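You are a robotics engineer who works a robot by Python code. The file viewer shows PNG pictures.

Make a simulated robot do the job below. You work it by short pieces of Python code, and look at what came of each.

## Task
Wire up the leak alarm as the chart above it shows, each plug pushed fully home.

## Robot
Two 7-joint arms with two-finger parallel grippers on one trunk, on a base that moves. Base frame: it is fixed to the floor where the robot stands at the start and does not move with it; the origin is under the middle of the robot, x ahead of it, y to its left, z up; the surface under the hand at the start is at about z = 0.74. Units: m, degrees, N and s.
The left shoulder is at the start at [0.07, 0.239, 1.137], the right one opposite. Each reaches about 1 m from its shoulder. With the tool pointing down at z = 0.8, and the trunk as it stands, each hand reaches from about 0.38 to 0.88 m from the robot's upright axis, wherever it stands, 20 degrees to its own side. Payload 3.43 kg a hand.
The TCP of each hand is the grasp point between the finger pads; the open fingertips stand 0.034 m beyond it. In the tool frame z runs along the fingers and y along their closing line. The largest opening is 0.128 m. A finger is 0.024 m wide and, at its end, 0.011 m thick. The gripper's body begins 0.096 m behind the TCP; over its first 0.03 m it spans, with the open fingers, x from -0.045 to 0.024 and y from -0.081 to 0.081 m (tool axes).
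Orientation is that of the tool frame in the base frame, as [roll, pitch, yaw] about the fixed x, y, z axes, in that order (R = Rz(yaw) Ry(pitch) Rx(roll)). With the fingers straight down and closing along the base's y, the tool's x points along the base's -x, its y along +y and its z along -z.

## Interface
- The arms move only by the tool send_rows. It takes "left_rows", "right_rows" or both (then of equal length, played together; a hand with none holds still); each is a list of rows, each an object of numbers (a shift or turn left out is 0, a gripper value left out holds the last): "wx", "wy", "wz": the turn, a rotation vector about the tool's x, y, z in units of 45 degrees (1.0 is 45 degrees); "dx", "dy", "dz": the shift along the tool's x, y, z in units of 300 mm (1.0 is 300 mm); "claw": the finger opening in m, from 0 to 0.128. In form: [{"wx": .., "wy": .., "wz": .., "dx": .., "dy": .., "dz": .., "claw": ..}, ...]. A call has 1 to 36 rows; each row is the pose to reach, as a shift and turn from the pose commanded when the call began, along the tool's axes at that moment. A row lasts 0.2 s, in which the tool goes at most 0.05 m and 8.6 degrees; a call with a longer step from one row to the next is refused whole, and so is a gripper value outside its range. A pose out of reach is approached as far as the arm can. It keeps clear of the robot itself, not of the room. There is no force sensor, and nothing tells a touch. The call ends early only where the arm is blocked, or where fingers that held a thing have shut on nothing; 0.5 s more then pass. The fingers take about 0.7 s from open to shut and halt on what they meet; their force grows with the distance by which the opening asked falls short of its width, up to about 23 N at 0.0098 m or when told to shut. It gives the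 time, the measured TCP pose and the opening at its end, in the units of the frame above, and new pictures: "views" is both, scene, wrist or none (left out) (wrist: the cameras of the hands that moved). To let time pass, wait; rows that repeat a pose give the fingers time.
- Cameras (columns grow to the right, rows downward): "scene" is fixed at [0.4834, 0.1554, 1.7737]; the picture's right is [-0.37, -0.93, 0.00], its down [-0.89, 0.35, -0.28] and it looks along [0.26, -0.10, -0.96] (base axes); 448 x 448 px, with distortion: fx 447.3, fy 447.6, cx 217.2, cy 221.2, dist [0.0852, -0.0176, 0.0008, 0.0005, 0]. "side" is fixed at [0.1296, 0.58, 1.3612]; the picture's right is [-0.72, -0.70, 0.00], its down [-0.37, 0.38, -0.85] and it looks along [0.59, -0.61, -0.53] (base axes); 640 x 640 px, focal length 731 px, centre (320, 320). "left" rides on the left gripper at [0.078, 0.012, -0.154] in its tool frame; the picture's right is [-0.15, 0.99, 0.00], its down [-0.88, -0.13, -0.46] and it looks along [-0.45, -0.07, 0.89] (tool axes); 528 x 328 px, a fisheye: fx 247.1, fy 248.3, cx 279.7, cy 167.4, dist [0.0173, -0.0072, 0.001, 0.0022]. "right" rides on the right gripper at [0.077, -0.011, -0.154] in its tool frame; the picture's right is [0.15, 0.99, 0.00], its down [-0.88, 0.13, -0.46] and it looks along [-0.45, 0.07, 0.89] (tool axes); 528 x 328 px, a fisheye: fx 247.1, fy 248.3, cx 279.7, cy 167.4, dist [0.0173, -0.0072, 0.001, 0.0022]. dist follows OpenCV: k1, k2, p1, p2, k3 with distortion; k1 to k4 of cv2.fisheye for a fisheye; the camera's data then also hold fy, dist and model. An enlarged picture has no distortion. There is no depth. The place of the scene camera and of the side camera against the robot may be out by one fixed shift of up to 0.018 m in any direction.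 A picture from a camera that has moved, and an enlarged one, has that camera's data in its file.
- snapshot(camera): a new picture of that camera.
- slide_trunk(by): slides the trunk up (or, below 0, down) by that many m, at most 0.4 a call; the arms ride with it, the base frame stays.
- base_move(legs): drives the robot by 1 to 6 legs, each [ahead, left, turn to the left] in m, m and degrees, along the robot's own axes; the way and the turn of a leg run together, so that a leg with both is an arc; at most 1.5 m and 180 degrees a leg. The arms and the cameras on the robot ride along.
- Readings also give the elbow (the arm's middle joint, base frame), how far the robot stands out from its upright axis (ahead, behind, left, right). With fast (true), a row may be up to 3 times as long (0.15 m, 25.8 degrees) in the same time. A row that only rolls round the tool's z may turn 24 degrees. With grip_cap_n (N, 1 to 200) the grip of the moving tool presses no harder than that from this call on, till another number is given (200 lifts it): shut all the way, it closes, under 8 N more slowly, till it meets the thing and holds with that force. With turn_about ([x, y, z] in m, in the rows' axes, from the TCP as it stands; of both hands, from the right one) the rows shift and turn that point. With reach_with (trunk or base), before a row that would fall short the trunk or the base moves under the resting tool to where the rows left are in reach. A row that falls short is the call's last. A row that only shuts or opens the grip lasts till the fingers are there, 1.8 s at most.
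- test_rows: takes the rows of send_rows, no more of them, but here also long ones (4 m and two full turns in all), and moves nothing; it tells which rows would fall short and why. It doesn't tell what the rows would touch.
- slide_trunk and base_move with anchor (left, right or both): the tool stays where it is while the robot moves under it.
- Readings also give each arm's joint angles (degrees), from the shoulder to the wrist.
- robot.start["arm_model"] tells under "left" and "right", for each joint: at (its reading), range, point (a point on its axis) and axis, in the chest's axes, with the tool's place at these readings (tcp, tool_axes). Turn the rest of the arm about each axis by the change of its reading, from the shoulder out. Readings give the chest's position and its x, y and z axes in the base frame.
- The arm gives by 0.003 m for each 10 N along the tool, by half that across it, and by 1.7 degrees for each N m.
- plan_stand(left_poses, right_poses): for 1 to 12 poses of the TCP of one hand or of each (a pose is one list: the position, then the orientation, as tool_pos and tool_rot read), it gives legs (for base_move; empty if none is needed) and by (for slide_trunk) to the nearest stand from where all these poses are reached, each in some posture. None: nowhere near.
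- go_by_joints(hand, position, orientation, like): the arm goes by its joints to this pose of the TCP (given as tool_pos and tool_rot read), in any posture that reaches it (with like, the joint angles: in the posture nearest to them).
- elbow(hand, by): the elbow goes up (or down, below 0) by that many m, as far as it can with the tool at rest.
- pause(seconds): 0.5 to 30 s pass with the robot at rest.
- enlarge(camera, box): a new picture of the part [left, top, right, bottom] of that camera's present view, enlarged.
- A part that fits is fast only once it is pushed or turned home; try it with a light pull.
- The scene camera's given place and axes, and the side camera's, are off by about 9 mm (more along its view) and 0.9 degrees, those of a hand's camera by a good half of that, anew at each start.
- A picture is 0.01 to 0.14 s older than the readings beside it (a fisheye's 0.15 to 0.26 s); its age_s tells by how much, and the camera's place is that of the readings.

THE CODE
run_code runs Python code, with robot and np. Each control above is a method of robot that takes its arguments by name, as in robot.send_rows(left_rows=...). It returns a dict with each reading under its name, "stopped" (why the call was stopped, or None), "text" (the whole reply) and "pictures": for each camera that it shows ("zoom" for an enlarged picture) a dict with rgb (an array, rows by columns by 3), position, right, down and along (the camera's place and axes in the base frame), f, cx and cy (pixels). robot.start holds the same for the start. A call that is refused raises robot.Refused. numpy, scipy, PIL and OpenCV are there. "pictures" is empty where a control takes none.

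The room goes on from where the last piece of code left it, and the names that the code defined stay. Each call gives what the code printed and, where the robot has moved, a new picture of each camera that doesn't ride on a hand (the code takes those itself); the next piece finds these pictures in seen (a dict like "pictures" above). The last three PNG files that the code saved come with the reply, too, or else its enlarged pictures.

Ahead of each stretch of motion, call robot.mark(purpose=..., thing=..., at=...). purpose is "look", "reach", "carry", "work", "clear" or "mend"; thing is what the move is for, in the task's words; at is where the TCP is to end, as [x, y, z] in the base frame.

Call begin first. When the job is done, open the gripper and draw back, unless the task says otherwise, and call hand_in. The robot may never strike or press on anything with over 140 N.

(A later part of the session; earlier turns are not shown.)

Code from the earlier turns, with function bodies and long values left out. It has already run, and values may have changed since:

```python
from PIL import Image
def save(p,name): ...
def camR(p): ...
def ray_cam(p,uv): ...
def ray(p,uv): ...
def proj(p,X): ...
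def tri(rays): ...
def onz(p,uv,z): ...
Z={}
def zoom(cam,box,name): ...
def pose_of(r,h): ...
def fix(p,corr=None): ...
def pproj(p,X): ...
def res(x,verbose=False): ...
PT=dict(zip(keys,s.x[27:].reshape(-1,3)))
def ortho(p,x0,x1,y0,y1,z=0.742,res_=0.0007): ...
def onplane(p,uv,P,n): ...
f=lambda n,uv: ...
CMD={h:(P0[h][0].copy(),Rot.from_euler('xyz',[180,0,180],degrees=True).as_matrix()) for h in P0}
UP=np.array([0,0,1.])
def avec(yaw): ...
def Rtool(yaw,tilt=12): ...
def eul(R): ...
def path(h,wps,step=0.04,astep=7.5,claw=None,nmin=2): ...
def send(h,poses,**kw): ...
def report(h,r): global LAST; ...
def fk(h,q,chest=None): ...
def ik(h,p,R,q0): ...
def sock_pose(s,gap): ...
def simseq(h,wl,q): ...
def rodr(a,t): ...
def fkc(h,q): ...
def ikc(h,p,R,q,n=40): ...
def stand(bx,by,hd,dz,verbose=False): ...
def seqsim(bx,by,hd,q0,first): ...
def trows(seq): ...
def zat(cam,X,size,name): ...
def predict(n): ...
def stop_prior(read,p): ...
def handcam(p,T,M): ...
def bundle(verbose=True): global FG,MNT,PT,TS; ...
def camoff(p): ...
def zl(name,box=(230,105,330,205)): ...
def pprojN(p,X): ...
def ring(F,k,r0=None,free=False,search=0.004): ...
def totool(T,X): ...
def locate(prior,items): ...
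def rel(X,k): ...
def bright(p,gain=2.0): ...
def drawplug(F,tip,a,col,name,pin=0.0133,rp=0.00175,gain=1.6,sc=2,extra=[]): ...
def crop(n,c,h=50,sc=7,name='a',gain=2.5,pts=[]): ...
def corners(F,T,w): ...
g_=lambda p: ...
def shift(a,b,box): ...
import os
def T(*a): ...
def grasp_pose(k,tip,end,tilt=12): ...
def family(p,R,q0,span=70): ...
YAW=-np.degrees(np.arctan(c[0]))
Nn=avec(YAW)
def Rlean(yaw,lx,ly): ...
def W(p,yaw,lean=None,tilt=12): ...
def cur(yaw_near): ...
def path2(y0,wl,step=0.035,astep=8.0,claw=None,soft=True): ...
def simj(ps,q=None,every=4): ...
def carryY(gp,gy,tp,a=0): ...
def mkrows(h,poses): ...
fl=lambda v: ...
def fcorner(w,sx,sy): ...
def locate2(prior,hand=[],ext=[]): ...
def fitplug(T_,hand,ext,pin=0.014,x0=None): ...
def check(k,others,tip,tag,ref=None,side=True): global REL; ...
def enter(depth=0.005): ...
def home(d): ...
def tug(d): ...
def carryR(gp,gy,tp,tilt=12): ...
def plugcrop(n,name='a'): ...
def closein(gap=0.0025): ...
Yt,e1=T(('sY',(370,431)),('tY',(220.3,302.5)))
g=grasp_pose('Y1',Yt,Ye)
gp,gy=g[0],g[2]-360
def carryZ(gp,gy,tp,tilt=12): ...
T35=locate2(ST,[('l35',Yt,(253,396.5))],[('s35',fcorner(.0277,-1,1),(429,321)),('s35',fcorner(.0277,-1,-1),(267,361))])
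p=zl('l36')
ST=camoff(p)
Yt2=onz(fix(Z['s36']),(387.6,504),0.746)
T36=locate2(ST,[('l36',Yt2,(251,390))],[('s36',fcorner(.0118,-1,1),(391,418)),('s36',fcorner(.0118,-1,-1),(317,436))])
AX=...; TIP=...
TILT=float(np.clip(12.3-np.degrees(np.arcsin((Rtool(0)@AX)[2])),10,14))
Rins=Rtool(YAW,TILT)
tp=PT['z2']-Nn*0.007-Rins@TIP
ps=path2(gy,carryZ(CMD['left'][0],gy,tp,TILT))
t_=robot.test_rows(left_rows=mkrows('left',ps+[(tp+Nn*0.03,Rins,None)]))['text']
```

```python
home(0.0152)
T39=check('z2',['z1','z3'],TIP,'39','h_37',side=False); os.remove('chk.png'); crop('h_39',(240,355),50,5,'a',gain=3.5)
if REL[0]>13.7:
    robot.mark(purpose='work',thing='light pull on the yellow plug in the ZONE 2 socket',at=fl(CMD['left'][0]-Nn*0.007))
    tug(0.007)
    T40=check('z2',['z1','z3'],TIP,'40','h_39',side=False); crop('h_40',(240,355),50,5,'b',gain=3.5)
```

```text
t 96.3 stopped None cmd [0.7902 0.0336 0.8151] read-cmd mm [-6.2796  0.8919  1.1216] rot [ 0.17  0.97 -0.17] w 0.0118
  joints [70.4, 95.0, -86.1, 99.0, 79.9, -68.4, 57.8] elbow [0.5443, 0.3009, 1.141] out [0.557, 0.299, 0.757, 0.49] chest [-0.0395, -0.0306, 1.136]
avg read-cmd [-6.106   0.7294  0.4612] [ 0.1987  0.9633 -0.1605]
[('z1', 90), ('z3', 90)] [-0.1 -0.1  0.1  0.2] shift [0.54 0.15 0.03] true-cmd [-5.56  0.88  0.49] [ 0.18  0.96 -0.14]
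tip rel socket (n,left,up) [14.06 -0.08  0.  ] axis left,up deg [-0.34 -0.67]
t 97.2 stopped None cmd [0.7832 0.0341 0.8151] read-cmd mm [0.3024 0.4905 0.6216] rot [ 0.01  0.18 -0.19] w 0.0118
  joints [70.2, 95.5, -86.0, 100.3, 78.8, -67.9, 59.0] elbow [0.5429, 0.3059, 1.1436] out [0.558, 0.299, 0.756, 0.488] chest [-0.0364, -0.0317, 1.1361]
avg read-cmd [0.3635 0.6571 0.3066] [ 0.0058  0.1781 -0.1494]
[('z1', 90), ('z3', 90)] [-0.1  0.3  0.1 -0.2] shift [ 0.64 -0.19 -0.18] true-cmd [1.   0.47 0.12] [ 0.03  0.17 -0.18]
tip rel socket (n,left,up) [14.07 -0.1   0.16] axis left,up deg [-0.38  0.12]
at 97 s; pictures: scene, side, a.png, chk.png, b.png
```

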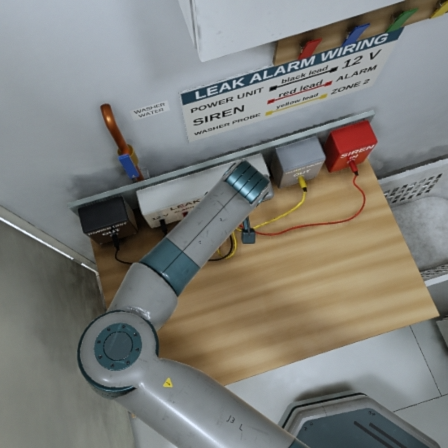

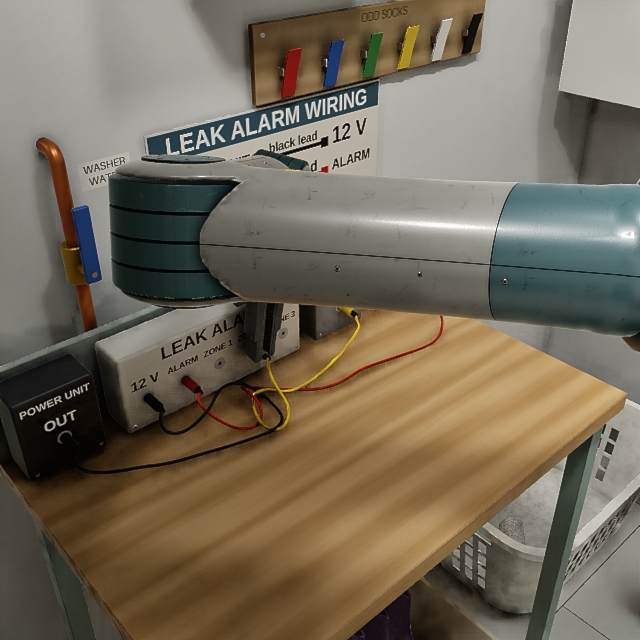

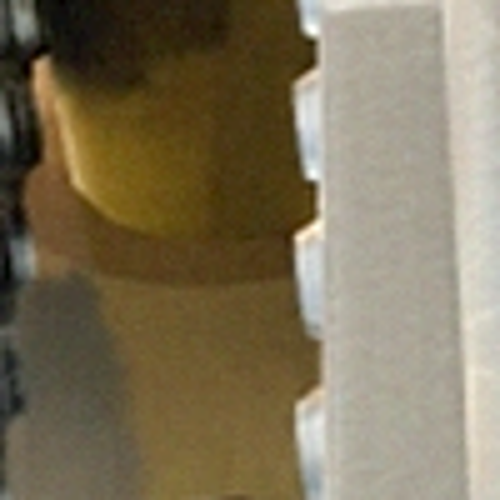

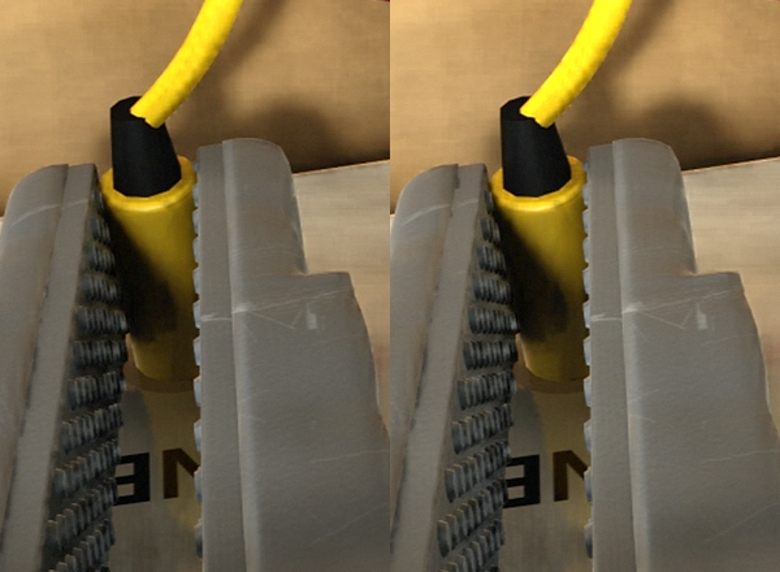

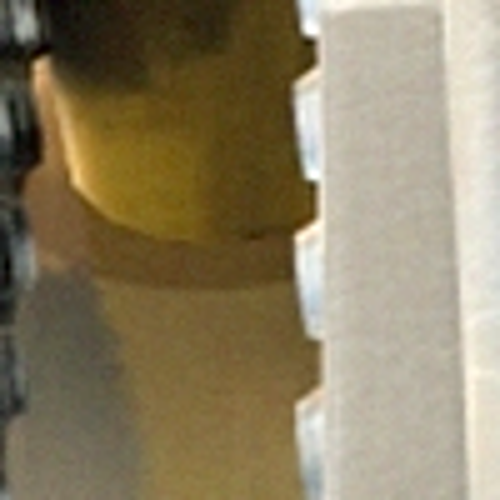

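```python
p0,R0=CMD['left']; end=np.array([0.655,0.04,0.99])
ps=path2(-4,[W(p0-Nn*0.010+UP*0.03,YAW,tilt=TILT),W(end,YAW,tilt=12)],soft=False)
ps=[(p,R,None if i<2 else min(0.128,0.032+0.024*(i-1))) for i,(p,R,c) in enumerate(ps)]; simj(ps,every=3)
t_=robot.test_rows(left_rows=mkrows('left',ps))['text']; print(t_)
if t_.startswith('every'):
    robot.mark(purpose='clear',thing='yellow plug in the ZONE 2 socket',at=fl(end))
    send('left',[(p0,R0,0.032)]+ps)
    robot.pause(seconds=1.0)
    rows=[]
    for cam,size in [('left',88),('side',75),('scene',50)]:
        ims=[]
        for k in ['pow','v12','alarm','z2','probe','siren']:
            p=zat(cam,PT[k]-Nn*0.012,size,'f_%s_%s'%(cam,k)); os.remove('f_%s_%s.png'%(cam,k))
            I=Image.fromarray(bright(p,1.5)); uv=pproj(fix(p),PT[k]-Nn*0.012); h={'left':120,'side':200,'scene':140}[cam]
            ims.append(np.array(I.crop((int(uv[0]-h),int(uv[1]-h),int(uv[0]+h),int(uv[1]+h))).resize((400,400),Image.BICUBIC)))
        Image.fromarray(np.concatenate([np.concatenate(ims[:3],1),np.concatenate(ims[3:],1)],0)).save('fin_'+cam+'.png')
```

```text
0 [0.7788 0.0345 0.8302] [ 71.  96. -85. 101.  79. -70.  59.] [0.5422 0.3053 1.1438] 0.126
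3 [0.7338 0.0369 0.9132] [ 76. 101. -78. 111.  82. -82.  63.] [0.519  0.3337 1.1565] 0.146
6 [0.6678 0.0395 0.9807] [ 80. 104. -70. 123.  87. -93.  69.] [0.4986 0.3551 1.1625] 0.156
7 [0.655 0.04  0.99 ] [ 81. 105. -68. 125.  88. -95.  71.] [0.4958 0.3579 1.1629] 0.153
every row is in reach
t 99.7 stopped None cmd [0.655 0.04  0.99 ] read-cmd mm [-0.3  0.6 -1.3] rot [-0.1  -0.09 -0.11] w 0.1275
  joints [85.1, 105.3, -71.5, 125.8, 87.5, -96.3, 70.6] elbow [0.4943, 0.3587, 1.1567] out [0.558, 0.299, 0.734, 0.488] chest [-0.036, -0.0318, 1.1381]
at 101 s; pictures: scene, side, fin_left.png, fin_side.png, fin_scene.png
```

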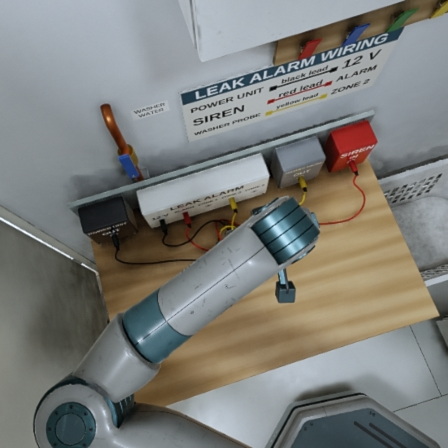

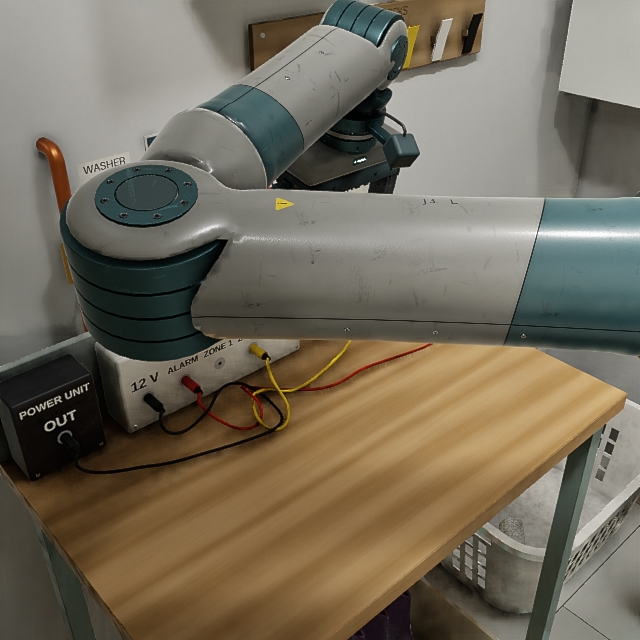

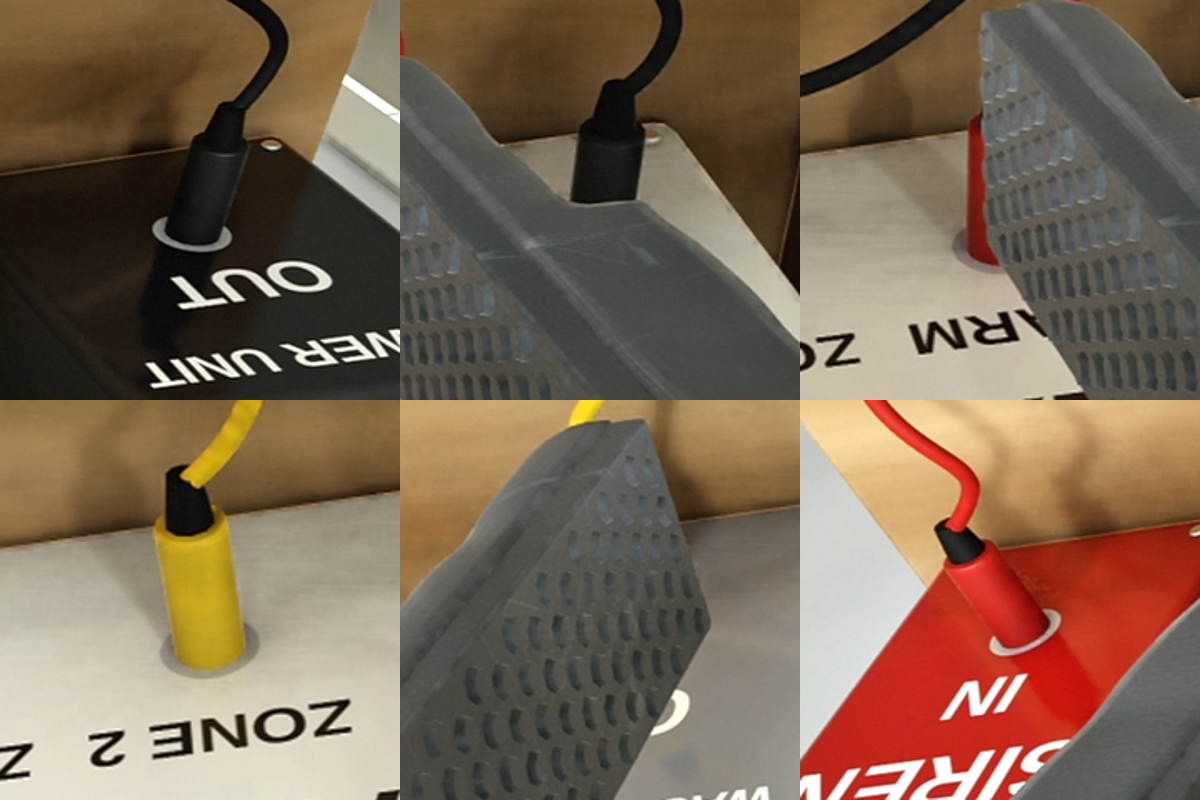

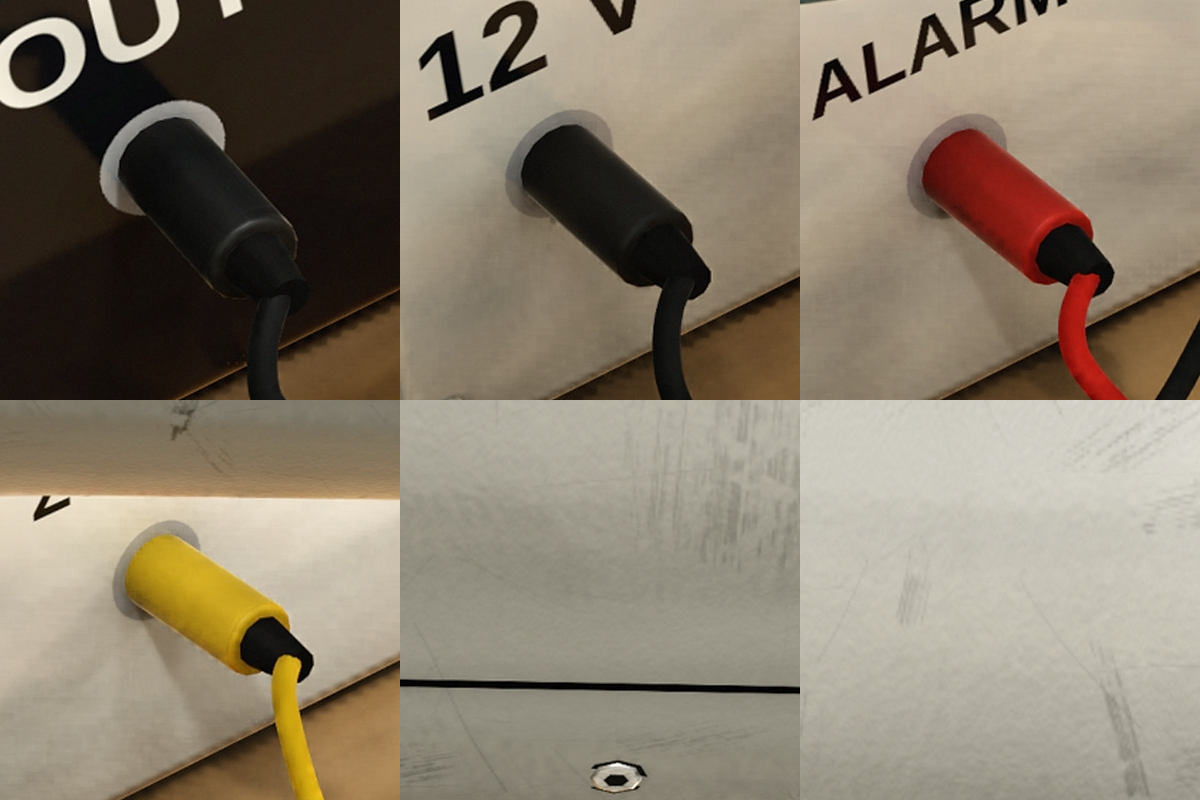

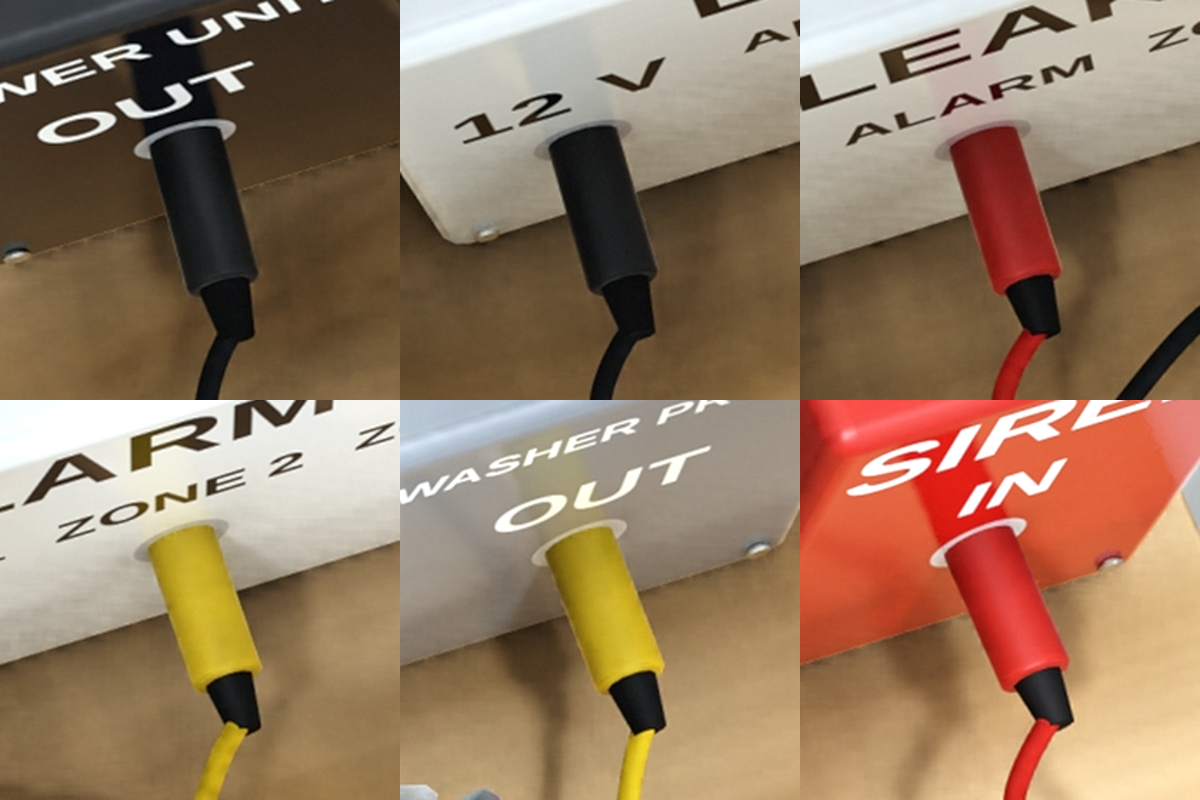

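Request:
hand_in()

```text
Handed in.
```

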